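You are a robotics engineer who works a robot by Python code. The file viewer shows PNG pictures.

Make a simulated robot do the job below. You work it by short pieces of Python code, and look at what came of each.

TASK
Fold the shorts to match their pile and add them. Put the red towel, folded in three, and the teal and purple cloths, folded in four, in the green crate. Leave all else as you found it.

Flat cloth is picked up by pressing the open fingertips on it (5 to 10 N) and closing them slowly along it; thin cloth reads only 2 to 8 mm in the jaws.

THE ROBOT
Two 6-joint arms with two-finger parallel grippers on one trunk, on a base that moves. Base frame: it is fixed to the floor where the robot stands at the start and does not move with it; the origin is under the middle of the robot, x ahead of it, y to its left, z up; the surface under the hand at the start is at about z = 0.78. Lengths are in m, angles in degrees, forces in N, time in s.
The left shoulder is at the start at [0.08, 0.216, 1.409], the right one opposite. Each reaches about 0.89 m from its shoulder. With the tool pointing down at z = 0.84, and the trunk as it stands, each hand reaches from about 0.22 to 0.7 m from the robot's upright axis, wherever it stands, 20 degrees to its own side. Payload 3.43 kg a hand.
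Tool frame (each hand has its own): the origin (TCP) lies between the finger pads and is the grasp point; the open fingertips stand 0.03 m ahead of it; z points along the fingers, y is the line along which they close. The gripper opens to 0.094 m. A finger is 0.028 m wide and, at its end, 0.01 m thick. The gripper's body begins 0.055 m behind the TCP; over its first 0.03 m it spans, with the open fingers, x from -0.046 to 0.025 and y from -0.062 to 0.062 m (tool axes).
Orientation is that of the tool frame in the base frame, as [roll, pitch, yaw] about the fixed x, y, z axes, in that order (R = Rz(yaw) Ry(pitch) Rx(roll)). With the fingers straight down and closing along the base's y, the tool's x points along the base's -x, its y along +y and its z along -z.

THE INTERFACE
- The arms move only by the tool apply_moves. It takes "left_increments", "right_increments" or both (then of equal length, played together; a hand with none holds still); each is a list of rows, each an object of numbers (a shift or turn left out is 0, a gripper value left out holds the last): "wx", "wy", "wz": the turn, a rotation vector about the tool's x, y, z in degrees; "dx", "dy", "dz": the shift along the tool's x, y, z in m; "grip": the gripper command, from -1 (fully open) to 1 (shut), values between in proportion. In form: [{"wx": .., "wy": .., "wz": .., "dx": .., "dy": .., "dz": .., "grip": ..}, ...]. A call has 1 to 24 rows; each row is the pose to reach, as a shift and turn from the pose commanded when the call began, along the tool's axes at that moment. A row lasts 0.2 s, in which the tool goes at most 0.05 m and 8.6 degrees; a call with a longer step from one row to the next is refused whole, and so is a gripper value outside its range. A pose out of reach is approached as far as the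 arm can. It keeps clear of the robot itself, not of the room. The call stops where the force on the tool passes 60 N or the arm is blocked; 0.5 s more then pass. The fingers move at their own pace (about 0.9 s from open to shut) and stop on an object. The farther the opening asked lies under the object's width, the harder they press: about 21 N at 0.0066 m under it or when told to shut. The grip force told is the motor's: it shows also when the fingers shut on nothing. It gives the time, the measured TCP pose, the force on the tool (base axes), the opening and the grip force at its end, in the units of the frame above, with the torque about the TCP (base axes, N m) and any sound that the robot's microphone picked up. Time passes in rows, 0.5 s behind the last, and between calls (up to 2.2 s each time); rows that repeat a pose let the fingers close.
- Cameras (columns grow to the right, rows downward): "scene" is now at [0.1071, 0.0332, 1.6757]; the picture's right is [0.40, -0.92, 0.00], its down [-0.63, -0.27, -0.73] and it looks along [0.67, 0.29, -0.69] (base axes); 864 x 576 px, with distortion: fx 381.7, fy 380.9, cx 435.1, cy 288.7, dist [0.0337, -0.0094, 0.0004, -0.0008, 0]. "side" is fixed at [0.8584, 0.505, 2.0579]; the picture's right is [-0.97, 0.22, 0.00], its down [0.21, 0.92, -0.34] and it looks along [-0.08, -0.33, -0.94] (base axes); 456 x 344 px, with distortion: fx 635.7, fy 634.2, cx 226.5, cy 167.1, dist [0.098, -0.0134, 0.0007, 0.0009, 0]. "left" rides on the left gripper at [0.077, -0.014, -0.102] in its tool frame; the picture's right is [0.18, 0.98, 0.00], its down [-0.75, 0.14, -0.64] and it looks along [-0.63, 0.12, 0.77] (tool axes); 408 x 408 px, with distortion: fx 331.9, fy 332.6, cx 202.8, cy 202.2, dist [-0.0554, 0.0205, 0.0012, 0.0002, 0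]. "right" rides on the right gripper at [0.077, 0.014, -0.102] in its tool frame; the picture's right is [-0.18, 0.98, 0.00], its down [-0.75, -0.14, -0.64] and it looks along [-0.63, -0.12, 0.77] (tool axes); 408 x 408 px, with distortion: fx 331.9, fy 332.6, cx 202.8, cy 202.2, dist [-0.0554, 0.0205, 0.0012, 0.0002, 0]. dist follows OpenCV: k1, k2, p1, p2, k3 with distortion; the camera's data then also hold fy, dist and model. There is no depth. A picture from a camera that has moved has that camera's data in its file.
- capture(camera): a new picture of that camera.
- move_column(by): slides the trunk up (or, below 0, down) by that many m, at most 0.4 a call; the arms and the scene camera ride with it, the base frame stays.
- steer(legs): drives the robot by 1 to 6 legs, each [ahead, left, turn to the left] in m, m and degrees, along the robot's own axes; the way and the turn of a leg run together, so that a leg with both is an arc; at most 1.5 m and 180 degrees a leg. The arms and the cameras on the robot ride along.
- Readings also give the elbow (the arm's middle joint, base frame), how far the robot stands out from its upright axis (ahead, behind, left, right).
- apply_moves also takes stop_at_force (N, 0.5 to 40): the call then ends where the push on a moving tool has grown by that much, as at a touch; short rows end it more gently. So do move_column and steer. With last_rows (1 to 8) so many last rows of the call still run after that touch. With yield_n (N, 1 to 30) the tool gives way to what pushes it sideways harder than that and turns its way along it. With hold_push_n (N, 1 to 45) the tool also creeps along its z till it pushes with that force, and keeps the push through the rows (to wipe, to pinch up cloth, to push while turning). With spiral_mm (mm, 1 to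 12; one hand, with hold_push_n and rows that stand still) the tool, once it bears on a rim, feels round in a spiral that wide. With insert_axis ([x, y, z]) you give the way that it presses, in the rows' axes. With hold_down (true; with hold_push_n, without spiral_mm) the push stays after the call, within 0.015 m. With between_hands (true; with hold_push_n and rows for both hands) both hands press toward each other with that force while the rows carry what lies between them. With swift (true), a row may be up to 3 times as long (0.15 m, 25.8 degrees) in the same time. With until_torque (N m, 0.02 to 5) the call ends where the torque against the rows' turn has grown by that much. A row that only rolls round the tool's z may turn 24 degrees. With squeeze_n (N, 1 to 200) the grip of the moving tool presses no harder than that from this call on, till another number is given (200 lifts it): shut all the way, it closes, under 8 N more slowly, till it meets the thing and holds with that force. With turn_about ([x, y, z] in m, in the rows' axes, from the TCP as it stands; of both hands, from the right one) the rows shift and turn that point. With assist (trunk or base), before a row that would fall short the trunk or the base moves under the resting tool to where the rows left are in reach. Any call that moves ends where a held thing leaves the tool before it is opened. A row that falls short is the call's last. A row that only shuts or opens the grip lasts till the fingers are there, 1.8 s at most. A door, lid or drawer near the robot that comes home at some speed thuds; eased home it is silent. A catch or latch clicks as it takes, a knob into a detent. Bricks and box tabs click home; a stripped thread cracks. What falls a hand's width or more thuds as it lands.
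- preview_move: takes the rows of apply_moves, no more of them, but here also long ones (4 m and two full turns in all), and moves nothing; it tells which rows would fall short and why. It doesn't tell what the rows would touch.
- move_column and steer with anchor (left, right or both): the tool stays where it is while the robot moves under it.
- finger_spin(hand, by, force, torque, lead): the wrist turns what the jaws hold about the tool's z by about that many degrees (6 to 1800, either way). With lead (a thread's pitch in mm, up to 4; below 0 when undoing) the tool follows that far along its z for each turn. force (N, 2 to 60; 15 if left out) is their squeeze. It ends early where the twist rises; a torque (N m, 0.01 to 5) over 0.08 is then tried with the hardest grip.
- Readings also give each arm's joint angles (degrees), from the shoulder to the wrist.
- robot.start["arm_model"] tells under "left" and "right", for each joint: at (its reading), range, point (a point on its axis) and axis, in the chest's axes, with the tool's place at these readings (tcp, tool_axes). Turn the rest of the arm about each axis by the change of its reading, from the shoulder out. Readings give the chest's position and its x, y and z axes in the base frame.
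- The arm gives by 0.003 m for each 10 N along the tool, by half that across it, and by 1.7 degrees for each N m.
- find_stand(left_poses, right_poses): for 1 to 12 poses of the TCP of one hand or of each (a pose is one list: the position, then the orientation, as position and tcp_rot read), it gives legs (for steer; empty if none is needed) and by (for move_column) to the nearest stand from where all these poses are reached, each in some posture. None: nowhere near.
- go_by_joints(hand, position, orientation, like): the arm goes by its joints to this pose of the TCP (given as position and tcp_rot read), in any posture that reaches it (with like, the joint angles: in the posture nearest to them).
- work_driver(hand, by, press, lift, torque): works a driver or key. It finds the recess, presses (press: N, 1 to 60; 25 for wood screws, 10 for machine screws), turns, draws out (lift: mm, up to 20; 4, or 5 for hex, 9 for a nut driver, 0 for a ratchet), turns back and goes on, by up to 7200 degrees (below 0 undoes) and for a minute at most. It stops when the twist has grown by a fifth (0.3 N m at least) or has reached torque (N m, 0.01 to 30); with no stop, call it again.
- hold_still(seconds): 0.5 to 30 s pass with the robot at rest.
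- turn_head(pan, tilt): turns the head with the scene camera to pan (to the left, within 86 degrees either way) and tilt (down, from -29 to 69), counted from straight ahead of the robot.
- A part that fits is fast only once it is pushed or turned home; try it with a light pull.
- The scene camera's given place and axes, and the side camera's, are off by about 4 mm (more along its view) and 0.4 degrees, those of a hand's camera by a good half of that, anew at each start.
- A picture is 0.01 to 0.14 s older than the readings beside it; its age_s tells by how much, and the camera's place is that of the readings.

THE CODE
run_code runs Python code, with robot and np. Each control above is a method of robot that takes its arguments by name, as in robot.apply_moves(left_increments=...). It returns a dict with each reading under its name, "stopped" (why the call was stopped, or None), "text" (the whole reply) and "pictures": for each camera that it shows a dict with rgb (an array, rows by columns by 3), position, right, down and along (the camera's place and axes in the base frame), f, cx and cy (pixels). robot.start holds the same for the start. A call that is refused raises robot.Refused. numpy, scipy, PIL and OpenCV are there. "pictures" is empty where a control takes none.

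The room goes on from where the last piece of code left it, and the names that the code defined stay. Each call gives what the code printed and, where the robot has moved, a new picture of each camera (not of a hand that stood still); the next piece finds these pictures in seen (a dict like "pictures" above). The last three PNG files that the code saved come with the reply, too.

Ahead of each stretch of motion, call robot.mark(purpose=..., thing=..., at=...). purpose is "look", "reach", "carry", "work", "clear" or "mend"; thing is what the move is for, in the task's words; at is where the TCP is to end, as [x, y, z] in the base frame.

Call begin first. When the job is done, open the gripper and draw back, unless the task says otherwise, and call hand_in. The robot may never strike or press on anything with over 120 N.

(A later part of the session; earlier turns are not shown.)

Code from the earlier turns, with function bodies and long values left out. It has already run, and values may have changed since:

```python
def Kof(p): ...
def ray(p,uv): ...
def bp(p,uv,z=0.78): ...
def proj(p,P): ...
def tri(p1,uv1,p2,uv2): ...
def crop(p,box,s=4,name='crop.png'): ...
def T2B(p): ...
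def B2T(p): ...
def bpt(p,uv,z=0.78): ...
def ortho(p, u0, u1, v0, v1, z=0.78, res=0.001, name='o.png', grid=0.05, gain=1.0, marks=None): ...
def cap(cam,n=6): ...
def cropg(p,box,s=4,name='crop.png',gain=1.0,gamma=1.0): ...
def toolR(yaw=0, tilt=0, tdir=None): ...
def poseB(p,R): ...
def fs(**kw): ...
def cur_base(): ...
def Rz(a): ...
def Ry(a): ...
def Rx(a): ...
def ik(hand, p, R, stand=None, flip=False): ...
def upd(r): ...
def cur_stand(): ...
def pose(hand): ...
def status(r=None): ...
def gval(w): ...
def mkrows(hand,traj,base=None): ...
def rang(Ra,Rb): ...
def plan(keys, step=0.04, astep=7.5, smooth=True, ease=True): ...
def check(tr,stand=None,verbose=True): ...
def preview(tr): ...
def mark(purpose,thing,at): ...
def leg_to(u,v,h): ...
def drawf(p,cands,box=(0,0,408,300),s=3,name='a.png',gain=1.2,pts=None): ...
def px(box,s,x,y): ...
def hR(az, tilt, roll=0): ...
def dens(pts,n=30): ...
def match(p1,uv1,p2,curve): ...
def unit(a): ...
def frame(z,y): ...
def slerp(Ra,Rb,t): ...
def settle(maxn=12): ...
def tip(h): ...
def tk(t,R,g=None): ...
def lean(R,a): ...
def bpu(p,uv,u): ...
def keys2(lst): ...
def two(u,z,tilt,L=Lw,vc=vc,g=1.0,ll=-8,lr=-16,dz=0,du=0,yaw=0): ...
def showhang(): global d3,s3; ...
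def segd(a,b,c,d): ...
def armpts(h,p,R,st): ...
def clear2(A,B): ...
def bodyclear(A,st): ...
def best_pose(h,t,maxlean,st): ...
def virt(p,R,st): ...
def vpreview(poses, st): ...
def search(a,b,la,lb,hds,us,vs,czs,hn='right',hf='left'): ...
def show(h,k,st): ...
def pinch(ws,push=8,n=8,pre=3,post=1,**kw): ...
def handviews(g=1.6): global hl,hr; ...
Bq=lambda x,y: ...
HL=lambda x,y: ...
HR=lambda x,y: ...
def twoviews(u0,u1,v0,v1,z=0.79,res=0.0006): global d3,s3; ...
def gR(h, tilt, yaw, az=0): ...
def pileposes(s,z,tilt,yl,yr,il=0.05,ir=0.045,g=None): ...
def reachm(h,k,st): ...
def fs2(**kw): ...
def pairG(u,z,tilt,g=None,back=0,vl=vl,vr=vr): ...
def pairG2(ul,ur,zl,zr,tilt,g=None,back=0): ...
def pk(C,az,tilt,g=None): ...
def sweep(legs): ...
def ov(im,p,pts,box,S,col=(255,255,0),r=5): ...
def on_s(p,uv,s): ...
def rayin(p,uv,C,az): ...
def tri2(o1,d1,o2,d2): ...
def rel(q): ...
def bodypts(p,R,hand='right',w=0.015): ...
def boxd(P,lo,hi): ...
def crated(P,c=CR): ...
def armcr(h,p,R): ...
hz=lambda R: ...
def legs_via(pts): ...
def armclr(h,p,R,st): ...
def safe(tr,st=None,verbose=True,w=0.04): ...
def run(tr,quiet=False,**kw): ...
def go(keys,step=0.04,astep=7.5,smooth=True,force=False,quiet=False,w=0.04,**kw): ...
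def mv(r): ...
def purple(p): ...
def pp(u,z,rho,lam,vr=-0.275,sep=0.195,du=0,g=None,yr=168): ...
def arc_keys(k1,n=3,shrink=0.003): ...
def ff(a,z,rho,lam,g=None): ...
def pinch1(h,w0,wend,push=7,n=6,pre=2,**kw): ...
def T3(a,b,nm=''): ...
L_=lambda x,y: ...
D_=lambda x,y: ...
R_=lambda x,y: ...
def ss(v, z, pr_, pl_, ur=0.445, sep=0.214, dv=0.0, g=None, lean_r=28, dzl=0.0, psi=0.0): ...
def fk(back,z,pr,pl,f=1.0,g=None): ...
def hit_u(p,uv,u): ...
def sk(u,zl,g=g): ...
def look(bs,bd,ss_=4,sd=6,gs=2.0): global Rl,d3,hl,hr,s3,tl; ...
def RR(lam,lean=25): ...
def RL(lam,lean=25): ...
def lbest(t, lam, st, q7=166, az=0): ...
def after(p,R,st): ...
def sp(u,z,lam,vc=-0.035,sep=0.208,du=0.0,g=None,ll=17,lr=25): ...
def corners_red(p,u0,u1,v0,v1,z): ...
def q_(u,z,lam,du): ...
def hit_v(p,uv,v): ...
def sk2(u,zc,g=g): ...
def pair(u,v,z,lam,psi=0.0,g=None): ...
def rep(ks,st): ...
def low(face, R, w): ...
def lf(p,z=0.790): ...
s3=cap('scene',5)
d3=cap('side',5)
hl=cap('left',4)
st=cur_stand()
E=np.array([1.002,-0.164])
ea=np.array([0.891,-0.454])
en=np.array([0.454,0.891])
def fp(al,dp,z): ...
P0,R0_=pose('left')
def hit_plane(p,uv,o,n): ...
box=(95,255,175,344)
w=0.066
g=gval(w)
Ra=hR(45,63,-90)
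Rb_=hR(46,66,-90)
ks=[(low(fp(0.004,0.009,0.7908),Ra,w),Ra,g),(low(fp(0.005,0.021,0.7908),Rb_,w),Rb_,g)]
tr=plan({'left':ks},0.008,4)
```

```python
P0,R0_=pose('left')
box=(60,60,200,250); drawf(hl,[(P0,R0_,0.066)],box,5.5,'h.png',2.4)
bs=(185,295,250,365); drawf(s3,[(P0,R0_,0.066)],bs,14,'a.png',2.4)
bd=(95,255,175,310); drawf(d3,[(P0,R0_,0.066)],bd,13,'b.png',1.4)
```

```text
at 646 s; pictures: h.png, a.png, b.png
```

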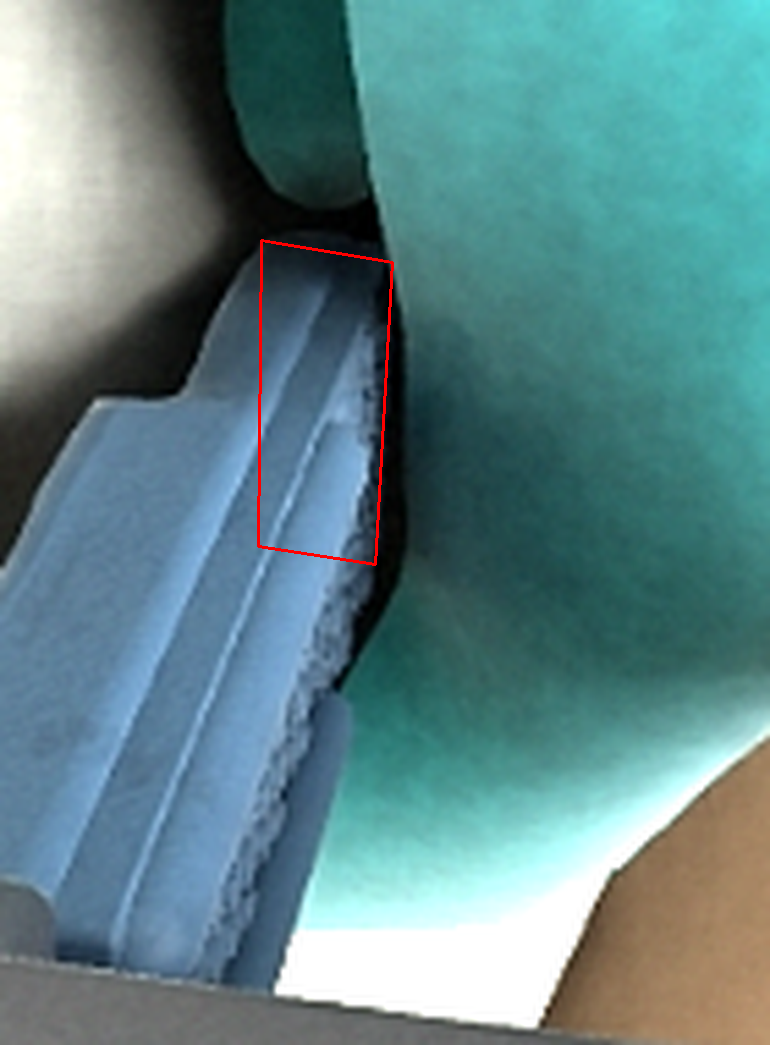

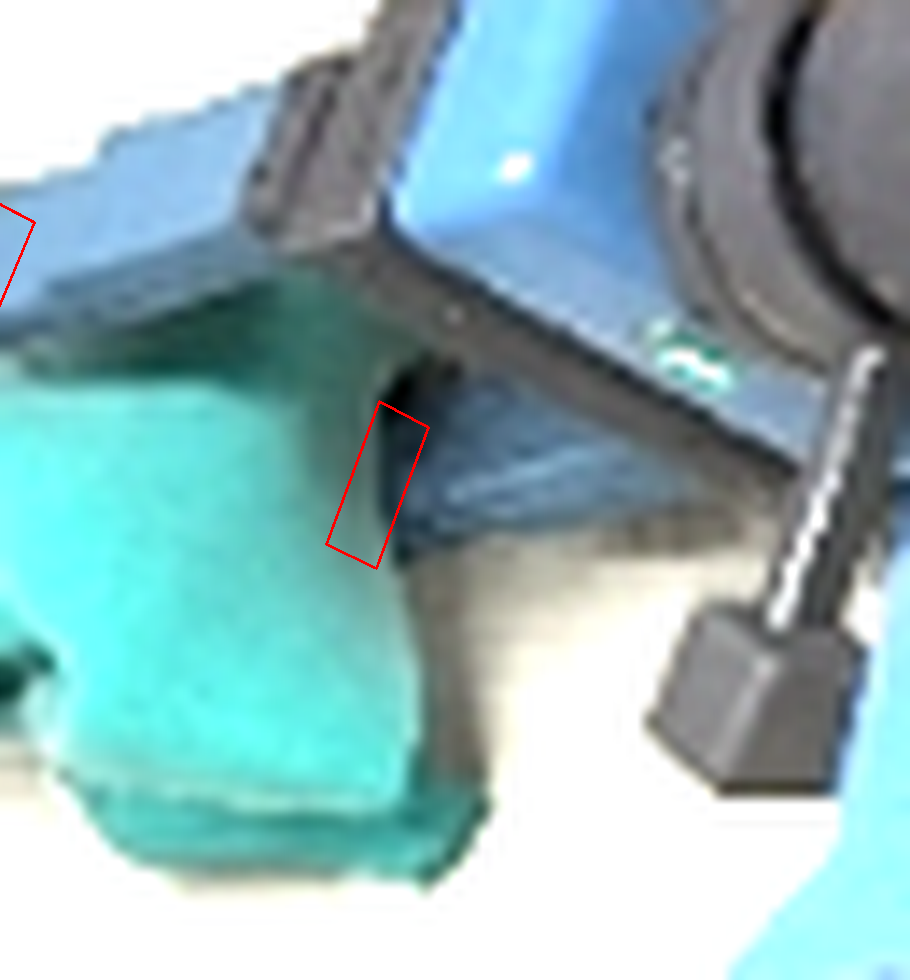

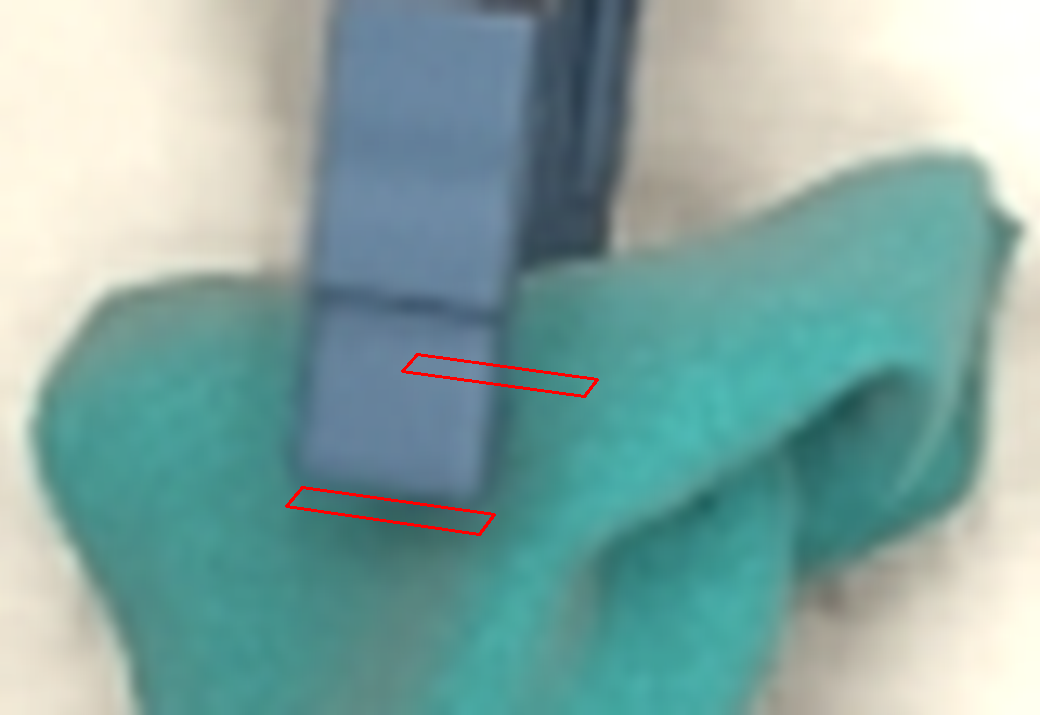

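```python
w=0.066; g=gval(w)
Ra=hR(46,69,-90); Rb_=hR(46,72,-90)
ks=[(low(fp(0.004,0.024,0.808),Ra,w),Ra,g),(low(fp(0.003,0.027,0.828),Rb_,w),Rb_,g)]
tr=plan({'left':ks},0.010,4); check(tr); safe(tr,w=w)
r=run(tr)
def fing(w):
    global s3,d3,hl
    s3=cap('scene',5); d3=cap('side',5); hl=cap('left',4)
    P0,R0_=pose('left')
    drawf(hl,[(P0,R0_,w)],(40,0,360,260),3,'h.png',1.8)
    drawf(s3,[(P0,R0_,w)],(130,275,250,365),8,'a.png',2.2)
    drawf(d3,[(P0,R0_,w)],(90,250,180,344),10,'b.png',1.4)
fing(w)
```

```text
left rows 4 min margin 38.4 at 0 q [ 15.  30.   0.  40. -72. -70.  14.] max dq 3 elbow zmin 1.05
left arm-crate 0.110 arm-table 0.140 body-crate 0.143 finger-crate 0.195 body-table 0.024 umax 1.047
arm-arm 0.232 hand-hand 0.310
left [ 1.0042 -0.1549  0.8687] z-axis [ 0.66  0.68 -0.31] y [0.21 0.22 0.95] open 0.0659 gf 0.1 F [-0.3  0.4  0.1] q [14.2, 26.8, 0.0, 47.5, -75.6, -72.9, 11.5]
right [ 0.577  -0.3863  0.9738] z-axis [ 0.76  0.21 -0.62] y [-0.26  0.96 -0.  ] open 0.0463 gf 0.1 F [ 0.1 -1.3 -1.3] q [-29.0, -7.4, 0.0, 123.1, 25.6, -70.1, -29.8]
stand [  0.237  -0.139 -45.023   1.36 ] t 646.9 stopped None
EXTRA ["left joints allow a turn about the tool's z of: [180.0, -160.0]", 'stops so far: 2']
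at 647 s; pictures: scene, left, side, h.png, a.png, b.png
```

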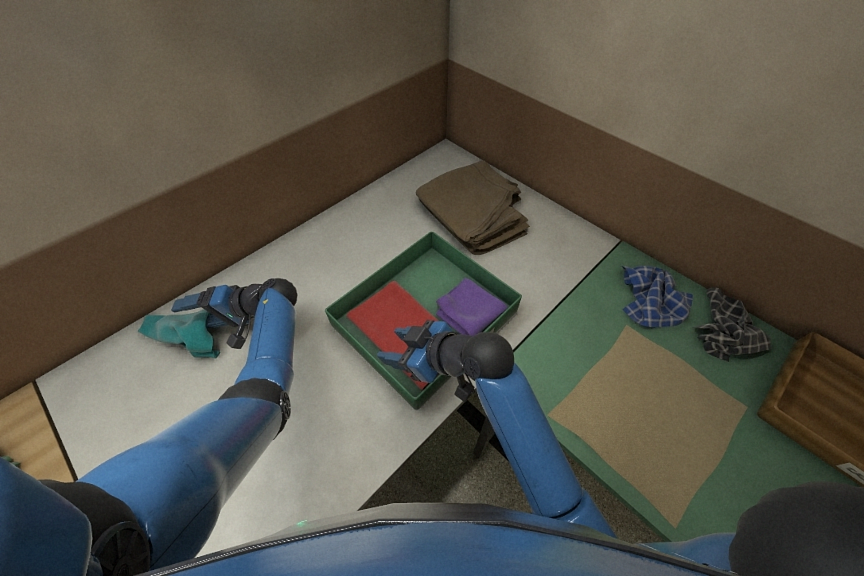

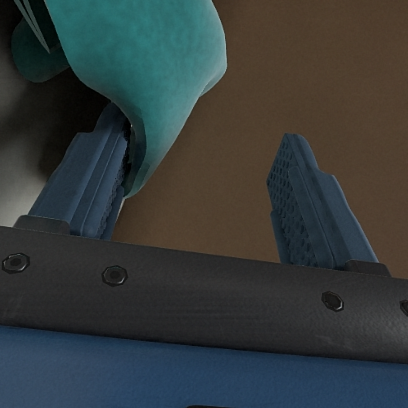

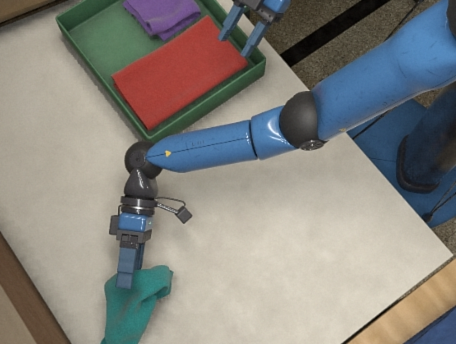

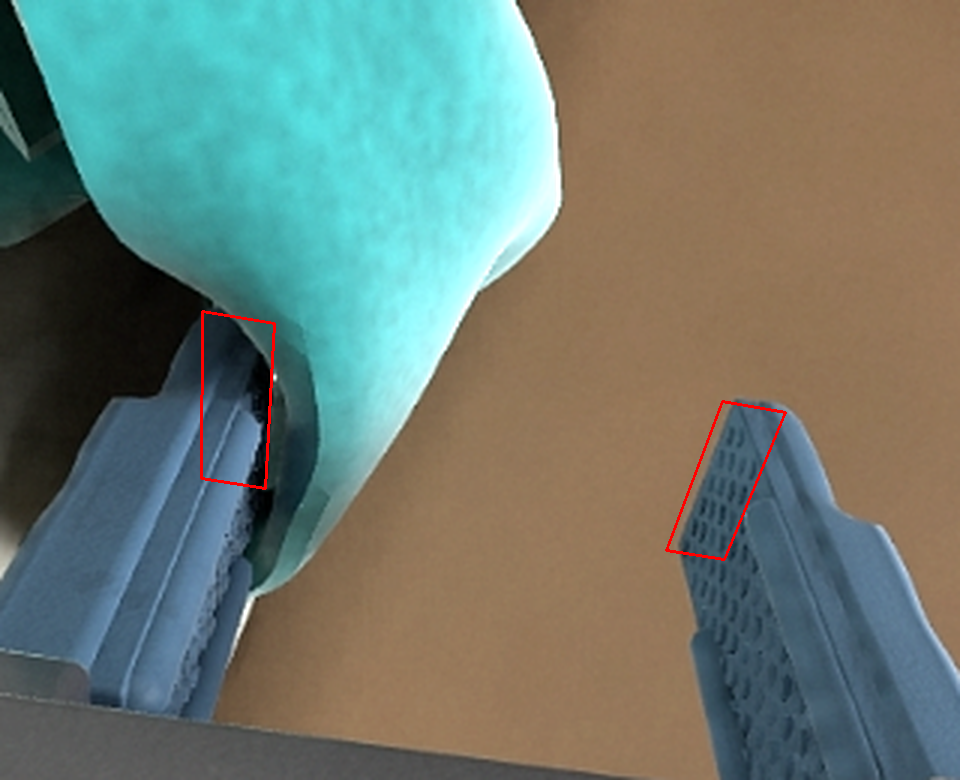

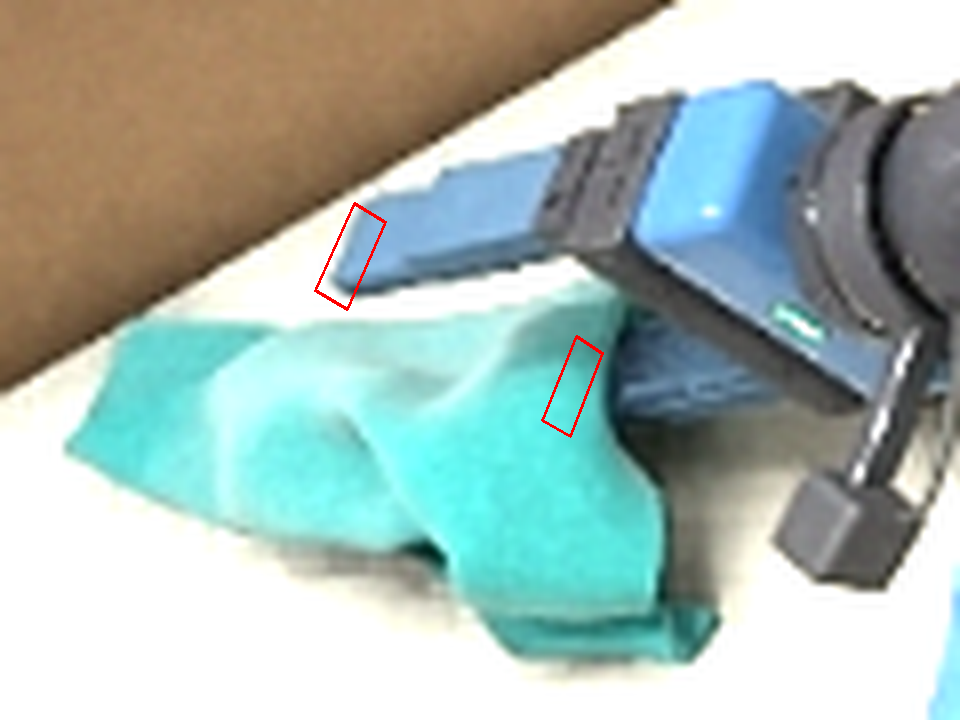

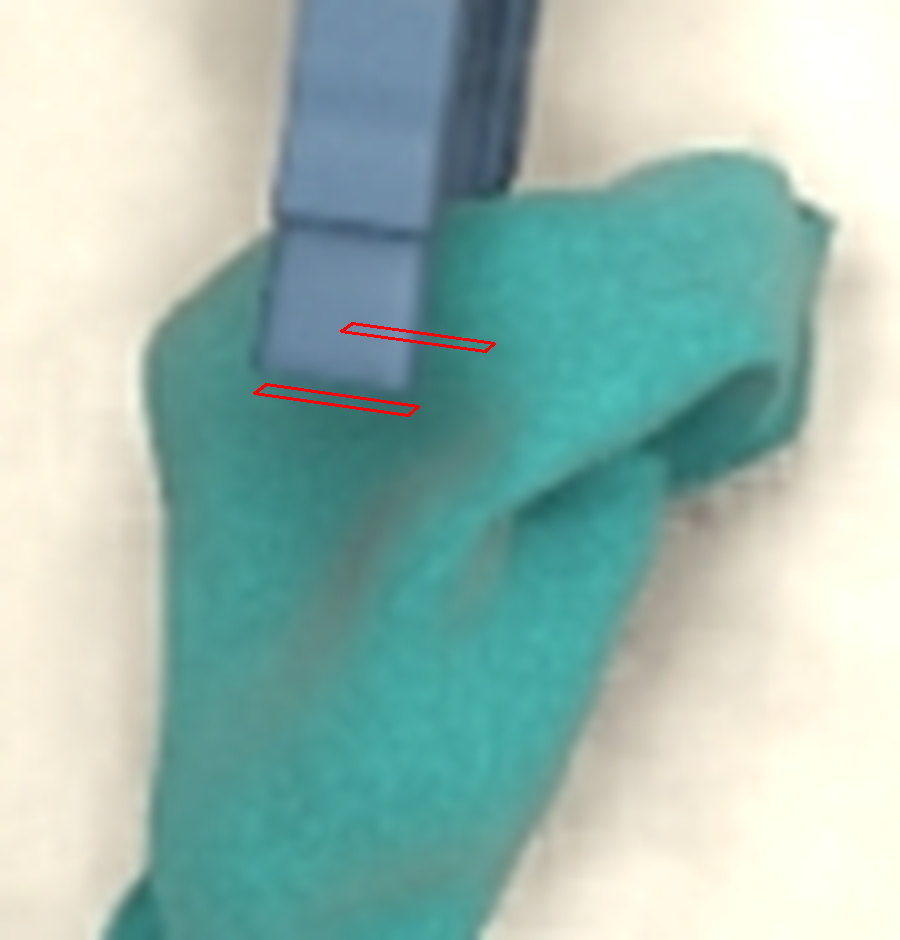

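```python
R=hR(46,72,-90)
rows=[]
for w_,dz in [(0.052,0.003),(0.038,0.006),(0.024,0.009),(0.010,0.012),(0.0,0.014),(0.0,0.014)]:
    rows.append((low(fp(0.003,0.027,0.828+dz),R,max(w_,0.003)),R,gval(w_)))
r=run({'left':rows})
fing(0.003)
```

```text
left [ 0.9981 -0.1613  0.8524] z-axis [ 0.66  0.68 -0.31] y [0.21 0.22 0.95] open 0.0061 gf 20.7 F [-0.6 -1.5  1.5] q [13.2, 28.4, 0.0, 41.5, -76.7, -72.9, 16.1]
right [ 0.5769 -0.3861  0.9739] z-axis [ 0.76  0.21 -0.62] y [-0.26  0.96 -0.  ] open 0.0463 gf 0.0 F [ 0.  -1.2 -1.3] q [-29.0, -7.4, 0.0, 123.1, 25.6, -70.1, -29.8]
stand [  0.236  -0.139 -45.023   1.36 ] t 648.4 stopped None
EXTRA ["left joints allow a turn about the tool's z of: [180.0, -150.0]", 'stops so far: 2']
at 648 s; pictures: scene, left, side, h.png, a.png, b.png
```

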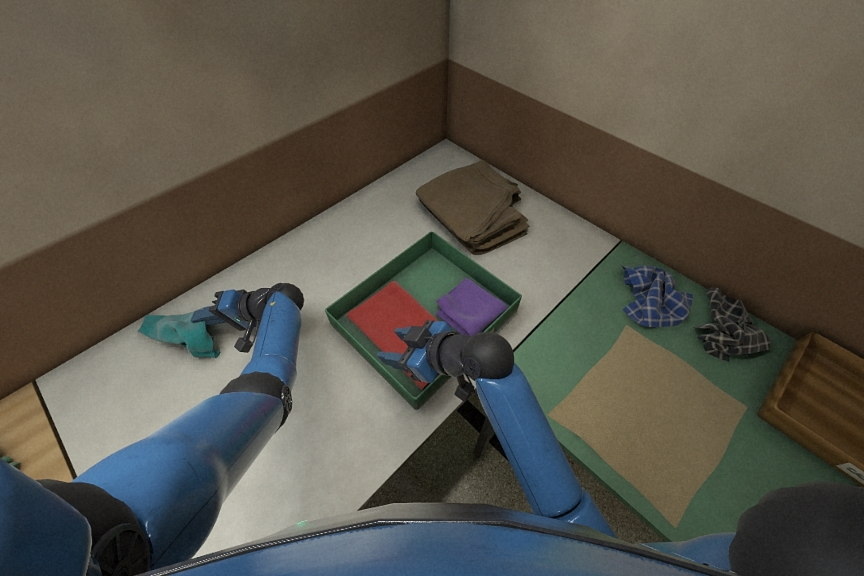

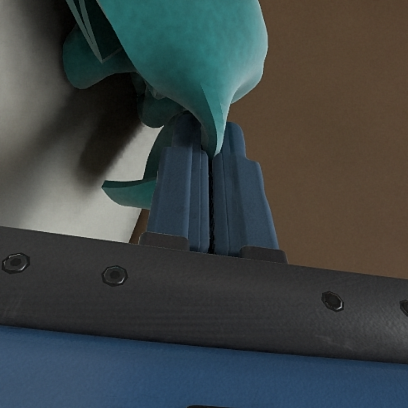

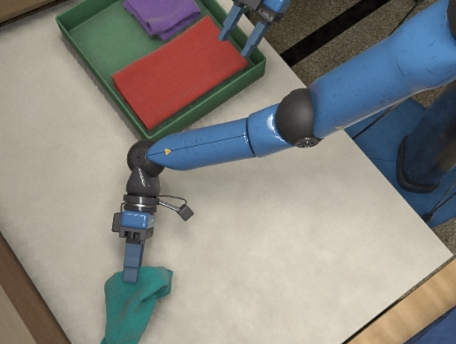

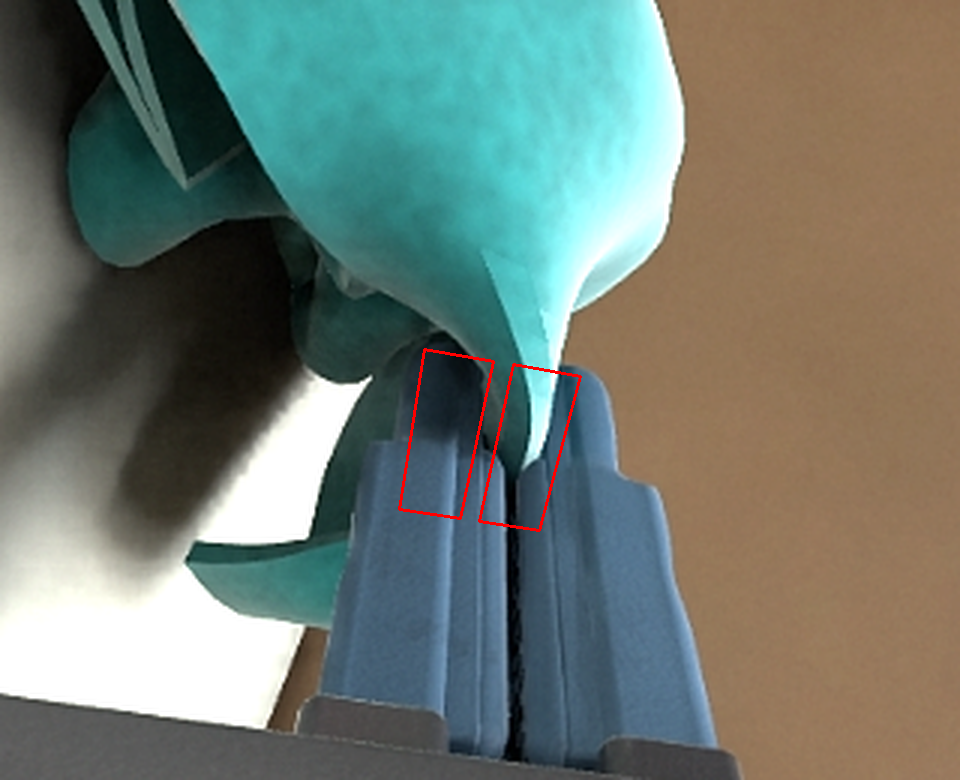

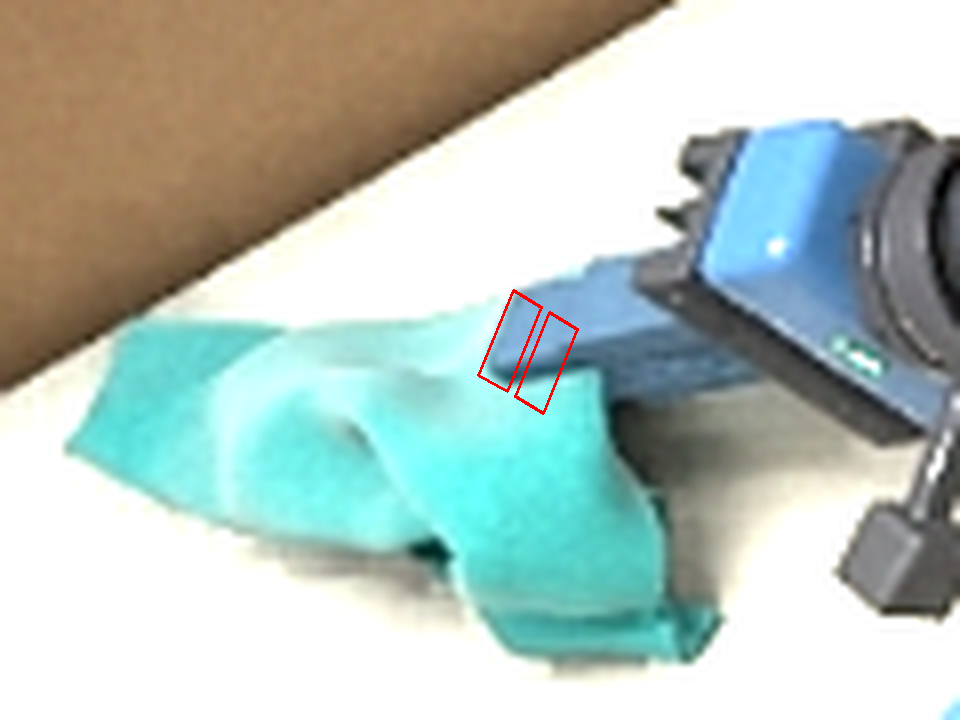

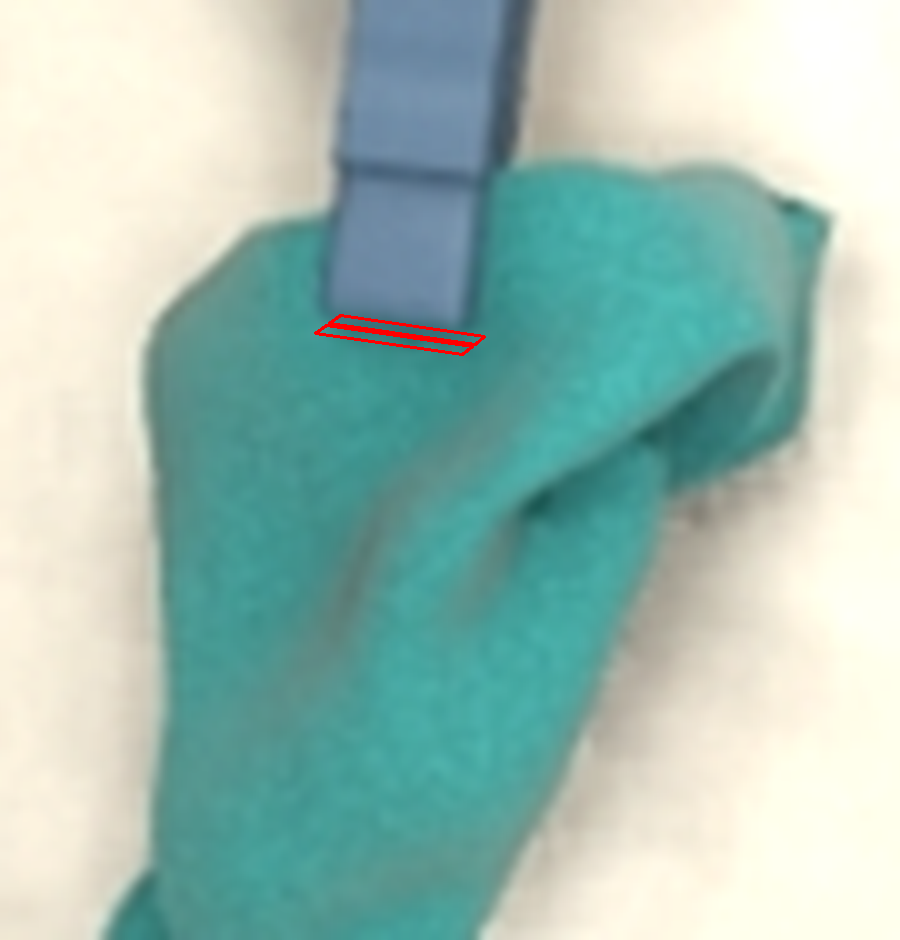

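```python
print(tip('left'))
ST2=(0.065,0.147,-52.5,1.36)
def carry(P,R,s0,s1):
    M=Rz(s1[2]-s0[2]); return np.array([s1[0],s1[1],s1[3]])+M@(np.array(P)-[s0[0],s0[1],s0[3]]),M@R
for t,R in [((0.96,-0.24,1.13),hR(5,32,0)),((0.94,-0.26,1.13),hR(5,35,0)),((0.94,-0.26,1.13),hR(-10,35,0)),((0.94,-0.26,1.13),hR(10,30,0))]:
    k=tk(t,R); print(ik('left',k[0],k[1])[0].round(0),np.round(reachm('left',k,st)[:2],3),carry(t,R,st,ST2)[0].round(3))
print(carry(tip('right'),pose('right')[1],st,ST2)[0])
lg=leg_to(*ST2[:3]); print(lg,sweep([lg]))
```

```text
[ 1.01793122 -0.14076169  0.8431793 ]
[  17.   35.    0.  112.  -19. -118.   20.] [ 0.24  -2.689] [ 0.769 -0.048  1.13 ]
[  13.   32.    0.  115.  -23. -117.   21.] [ 0.255 -1.525] [ 0.747 -0.065  1.13 ]
[  17.   31.    0.  119.  -11. -115.   10.] [ 0.271 -0.293] [ 0.747 -0.065  1.13 ]
[  13.   36.    0.  111.  -23. -121.   26.] [ 0.235 -6.337] [ 0.747 -0.065  1.13 ]
[ 0.39378058 -0.13943565  0.95518904]
[-0.3280766183707728, 0.05938905504497374, -7.477281295342365] (array([0.152, 0.046, 0.229, 0.387]), array([  0.065,   0.147, -52.5  ]))
at 648 s; pictures: none, as the robot has not moved
```

```python
ks=[tk((1.02,-0.135,0.93),hR(40,66,-72)),tk((1.0,-0.17,1.04),hR(20,54,-34)),tk((0.955,-0.255,1.125),hR(-5,44,0))]
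tr=plan({'left':ks},0.03,7); check(tr); safe(tr,w=0.006)
mark('carry','teal cloth: lift it by its edge',ks[-1][0])
r=go({'left':ks},0.03,7,w=0.006)
for i in range(6): robot.capture(camera='side')
print(proj(s3,T2B([0.93,-0.25,0.98])),proj(d3,T2B([0.93,-0.25,0.98])))
look((130,150,400,380),(40,100,240,320),3.6,4)
```

```text
left rows 13 min margin 10.8 at 12 q [  15.   26.    0.  120.  -17. -104.   14.] max dq 13 elbow zmin 1.02
left arm-crate 0.117 arm-table 0.157 body-crate 0.138 finger-crate 0.202 body-table 0.048 umax 1.031
arm-arm 0.228 hand-hand 0.268
left [ 0.934  -0.2531  1.1468] z-axis [ 0.69 -0.06 -0.72] y [ 0.09  1.   -0.  ] open 0.005 gf 19.9 F [-0.6  0.6 -0.5] q [15.4, 25.9, 0.0, 120.4, -17.3, -104.3, 14.0]
right [ 0.577  -0.3862  0.9738] z-axis [ 0.76  0.21 -0.62] y [-0.26  0.96 -0.  ] open 0.0463 gf 0.0 F [ 0.5 -1.2 -1.8] q [-29.0, -7.4, 0.0, 123.1, 25.6, -70.1, -29.8]
stand [  0.237  -0.139 -45.023   1.36 ] t 651.5 stopped None
EXTRA ["left joints allow a turn about the tool's z of: [180.0, -150.0]", 'stops so far: 2']
[[233.27475412 277.8979662 ]] [[127.07475984 190.74858222]]
at 669 s; pictures: scene, left, side, a.png, b.png, h.png
```

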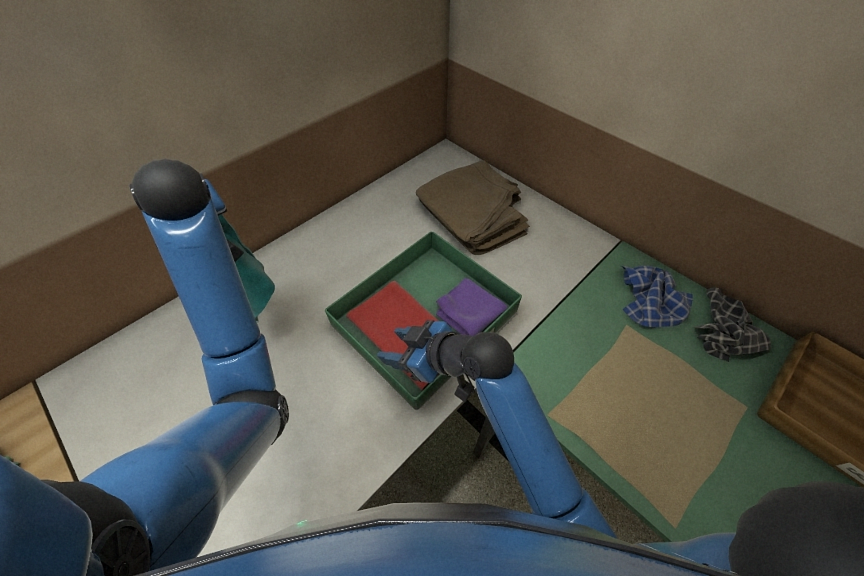

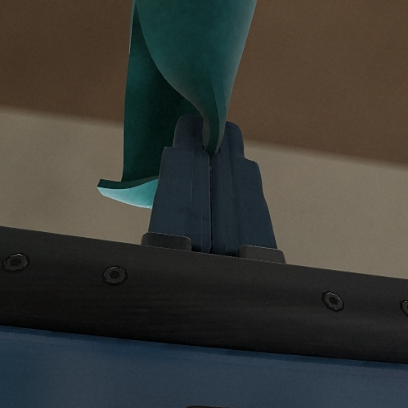

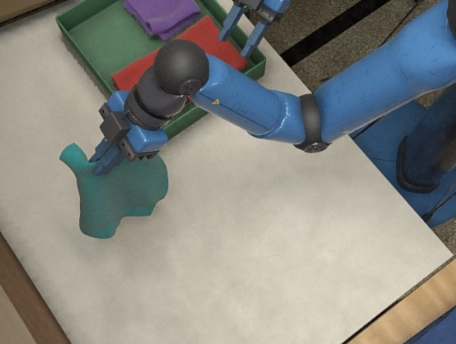

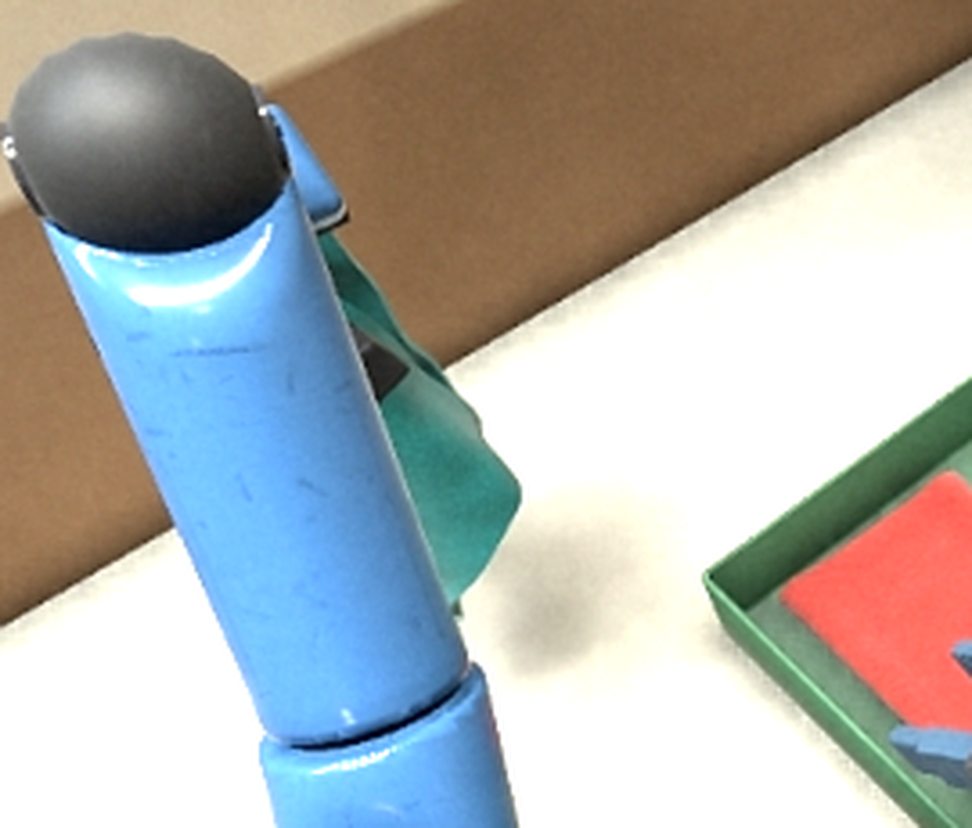

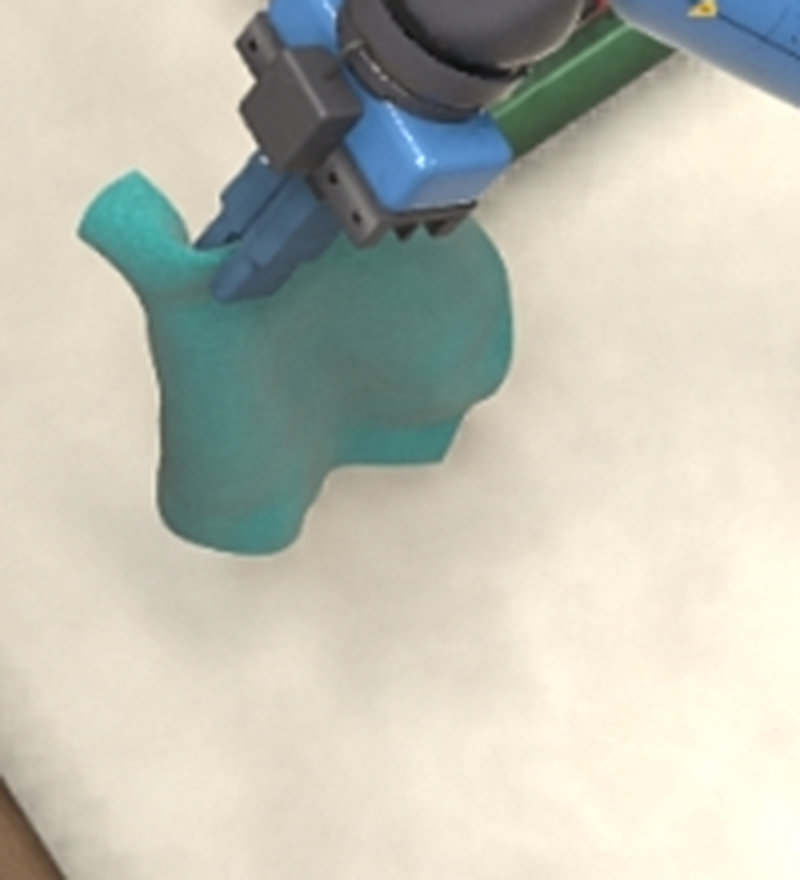

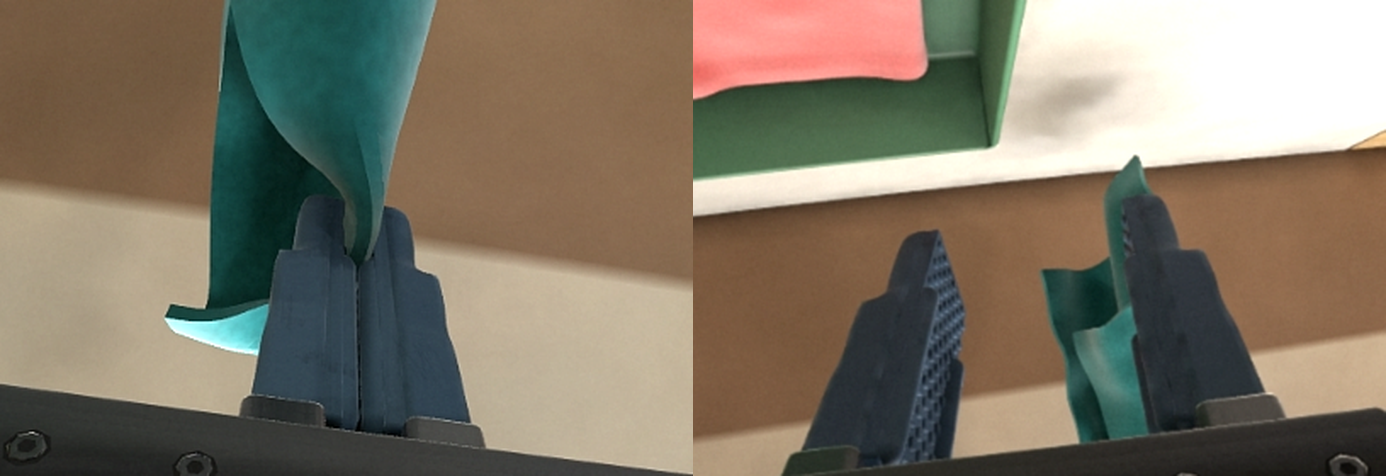

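```python
hr=cap('right',6); s3=cap('scene',6)
bh=(170,70,310,280); cropg(hr,bh,5,'h.png',2.6)
bs=(200,190,300,330); cropg(s3,bs,7,'a.png',2.6)
bd=(45,125,185,250); cropg(d3,bd,7,'b.png',1.6)
for z in [1.125,1.05,0.95,0.85]:
    q=T2B([0.955,-0.255,z]); print(z,((proj(hr,q)[0]-bh[:2])*5).round(),((proj(s3,q)[0]-bs[:2])*7).round(),((proj(d3,q)[0]-bd[:2])*7).round())
```

```text
1.125 [ 455. 1050.] [-53. 203.] [370. 308.]
1.05 [423. 817.] [ 92. 401.] [431. 414.]
0.95 [379. 502.] [250. 618.] [499. 534.]
0.85 [334. 187.] [378. 795.] [557. 637.]
at 670 s; pictures: h.png, a.png, b.png
```

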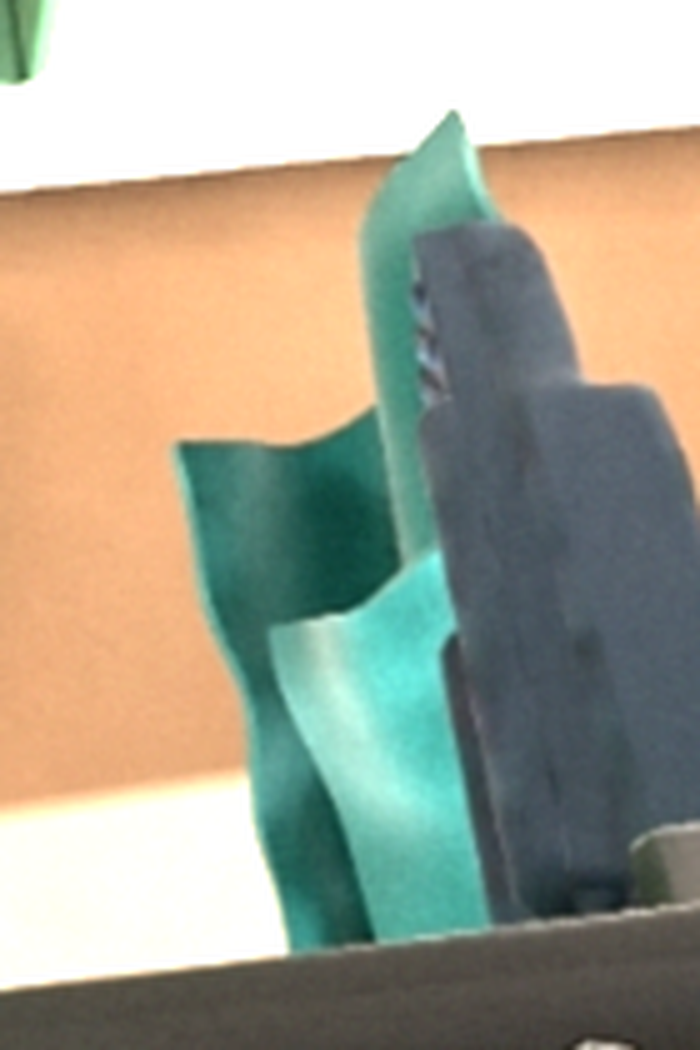

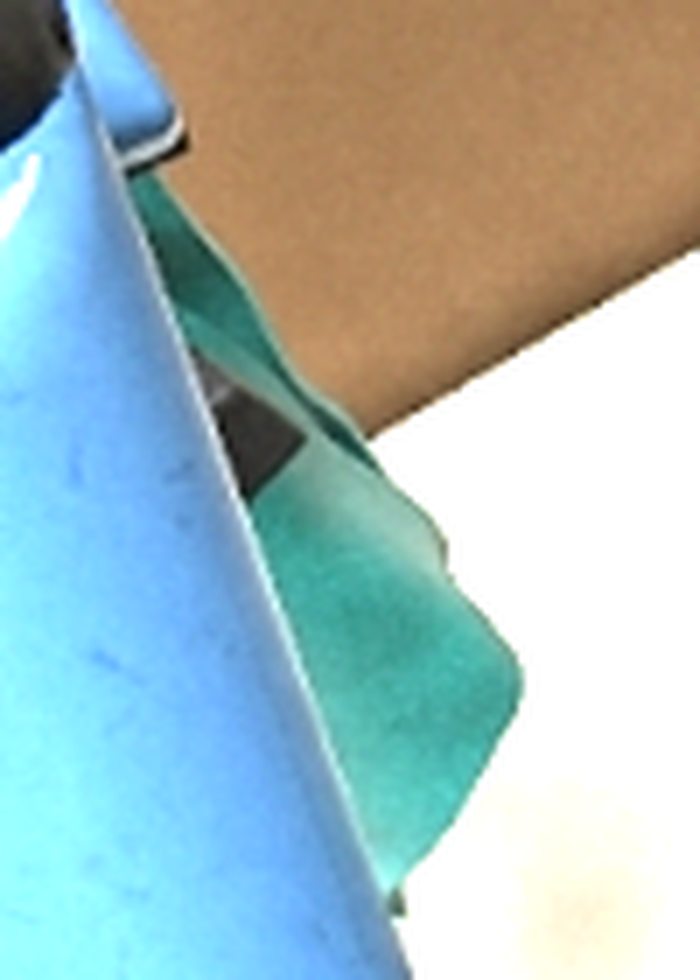

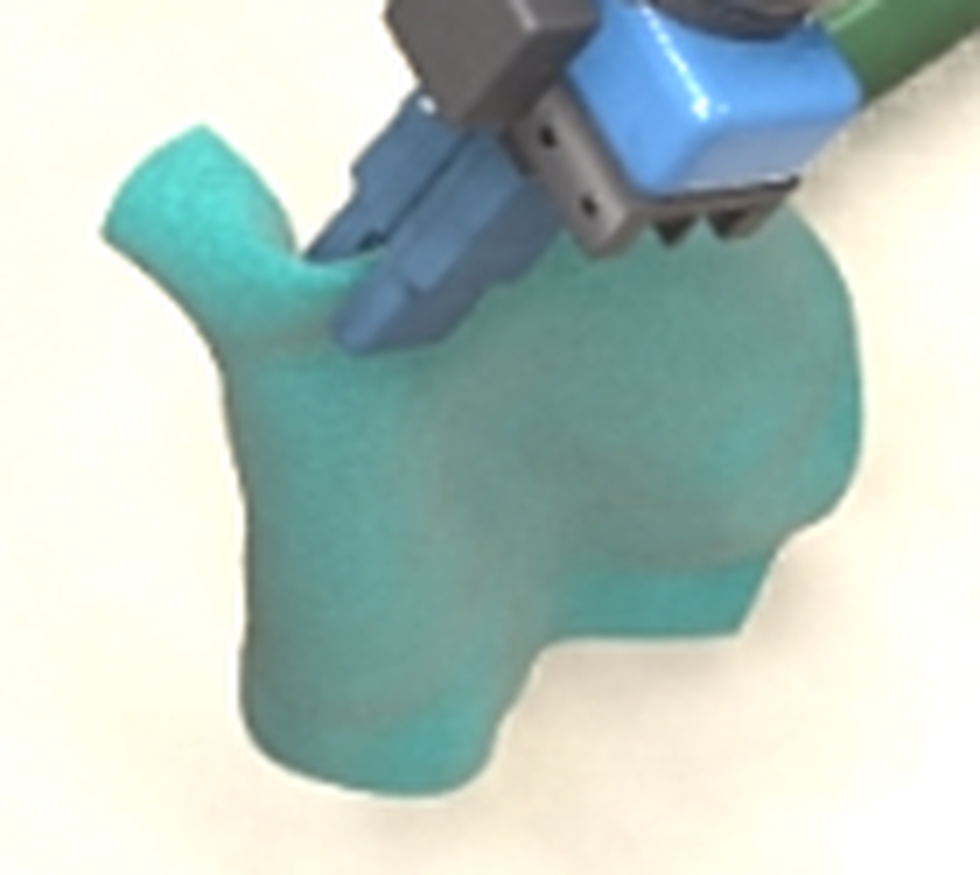

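```python
H=lambda x,y:(hr,px(bh,5,x,y)); S_=lambda x,y:(s3,px(bs,7,x,y)); D_=lambda x,y:(d3,px(bd,7,x,y))
T3(H(270,628),S_(522,680),'near corner?'); T3(H(270,628),S_(447,560),'near corner b?'); T3(H(177,442),S_(447,560),'far corner?')
T3(H(455,110),S_(402,912),'bottom'); T3(H(455,110),D_(738,633),'bottom')
sil=np.array([px(bs,7,*p) for p in dens([(175,305),(300,410),(380,475),(440,530),(447,575),(510,645),(522,690),(480,775),(395,885)],20)])
for p in [(380,935),(335,790),(290,700),(270,628),(350,610),(435,550)]:
    print(p,match(hr,px(bh,5,*p),s3,sil))
sil2=np.array([px(bd,7,*p) for p in dens([(790,205),(840,280),(862,400),(850,480),(820,520),(780,545),(738,633)],20)])
for p in [(270,628),(350,610),(435,550)]:
    print('side',p,match(hr,px(bh,5,*p),d3,sil2))
L_=lambda x,y:(hl,np.array([x,y]))
T3(L_(98,186),D_(203,127),'short corner')
```

```text
near corner? [ 0.8585 -0.3067  0.979 ] 0.0208 in left tip frame [ 0.1675 -0.0593  0.0418]
near corner b? [ 0.9053 -0.3053  0.9822] 0.0029 in left tip frame [ 0.1318 -0.0539  0.0719]
far corner? [ 0.9631 -0.3142  0.9211] 0.0025 in left tip frame [ 0.1323 -0.0575  0.1563]
bottom [ 0.9128 -0.2332  0.8433] 0.0093 in left tip frame [0.2273 0.0191 0.1723]
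bottom [ 0.9129 -0.2295  0.8413] 0.0018 in left tip frame [0.2288 0.0228 0.1736]
(380, 935) [([0.899, -0.289, 1.072], np.float64(0.0001))]
(335, 790) [([0.88, -0.301, 1.027], np.float64(0.0001))]
(290, 700) [([0.902, -0.305, 1.003], np.float64(0.0001))]
(270, 628) [([0.91, -0.306, 0.983], np.float64(0.0005))]
(350, 610) [([0.855, -0.297, 0.98], np.float64(0.0001))]
(435, 550) [([0.845, -0.276, 0.969], np.float64(0.0009))]
side (270, 628) [([0.85, -0.3, 0.976], np.float64(0.0394))]
side (350, 610) [([0.849, -0.289, 0.977], np.float64(0.0197))]
side (435, 550) [([0.846, -0.275, 0.969], np.float64(0.0))]
short corner [ 0.9634 -0.3022  1.1488] 0.0023 in left tip frame [-0.0254 -0.0463 -0.008 ]
at 670 s; pictures: none, as the robot has not moved
```

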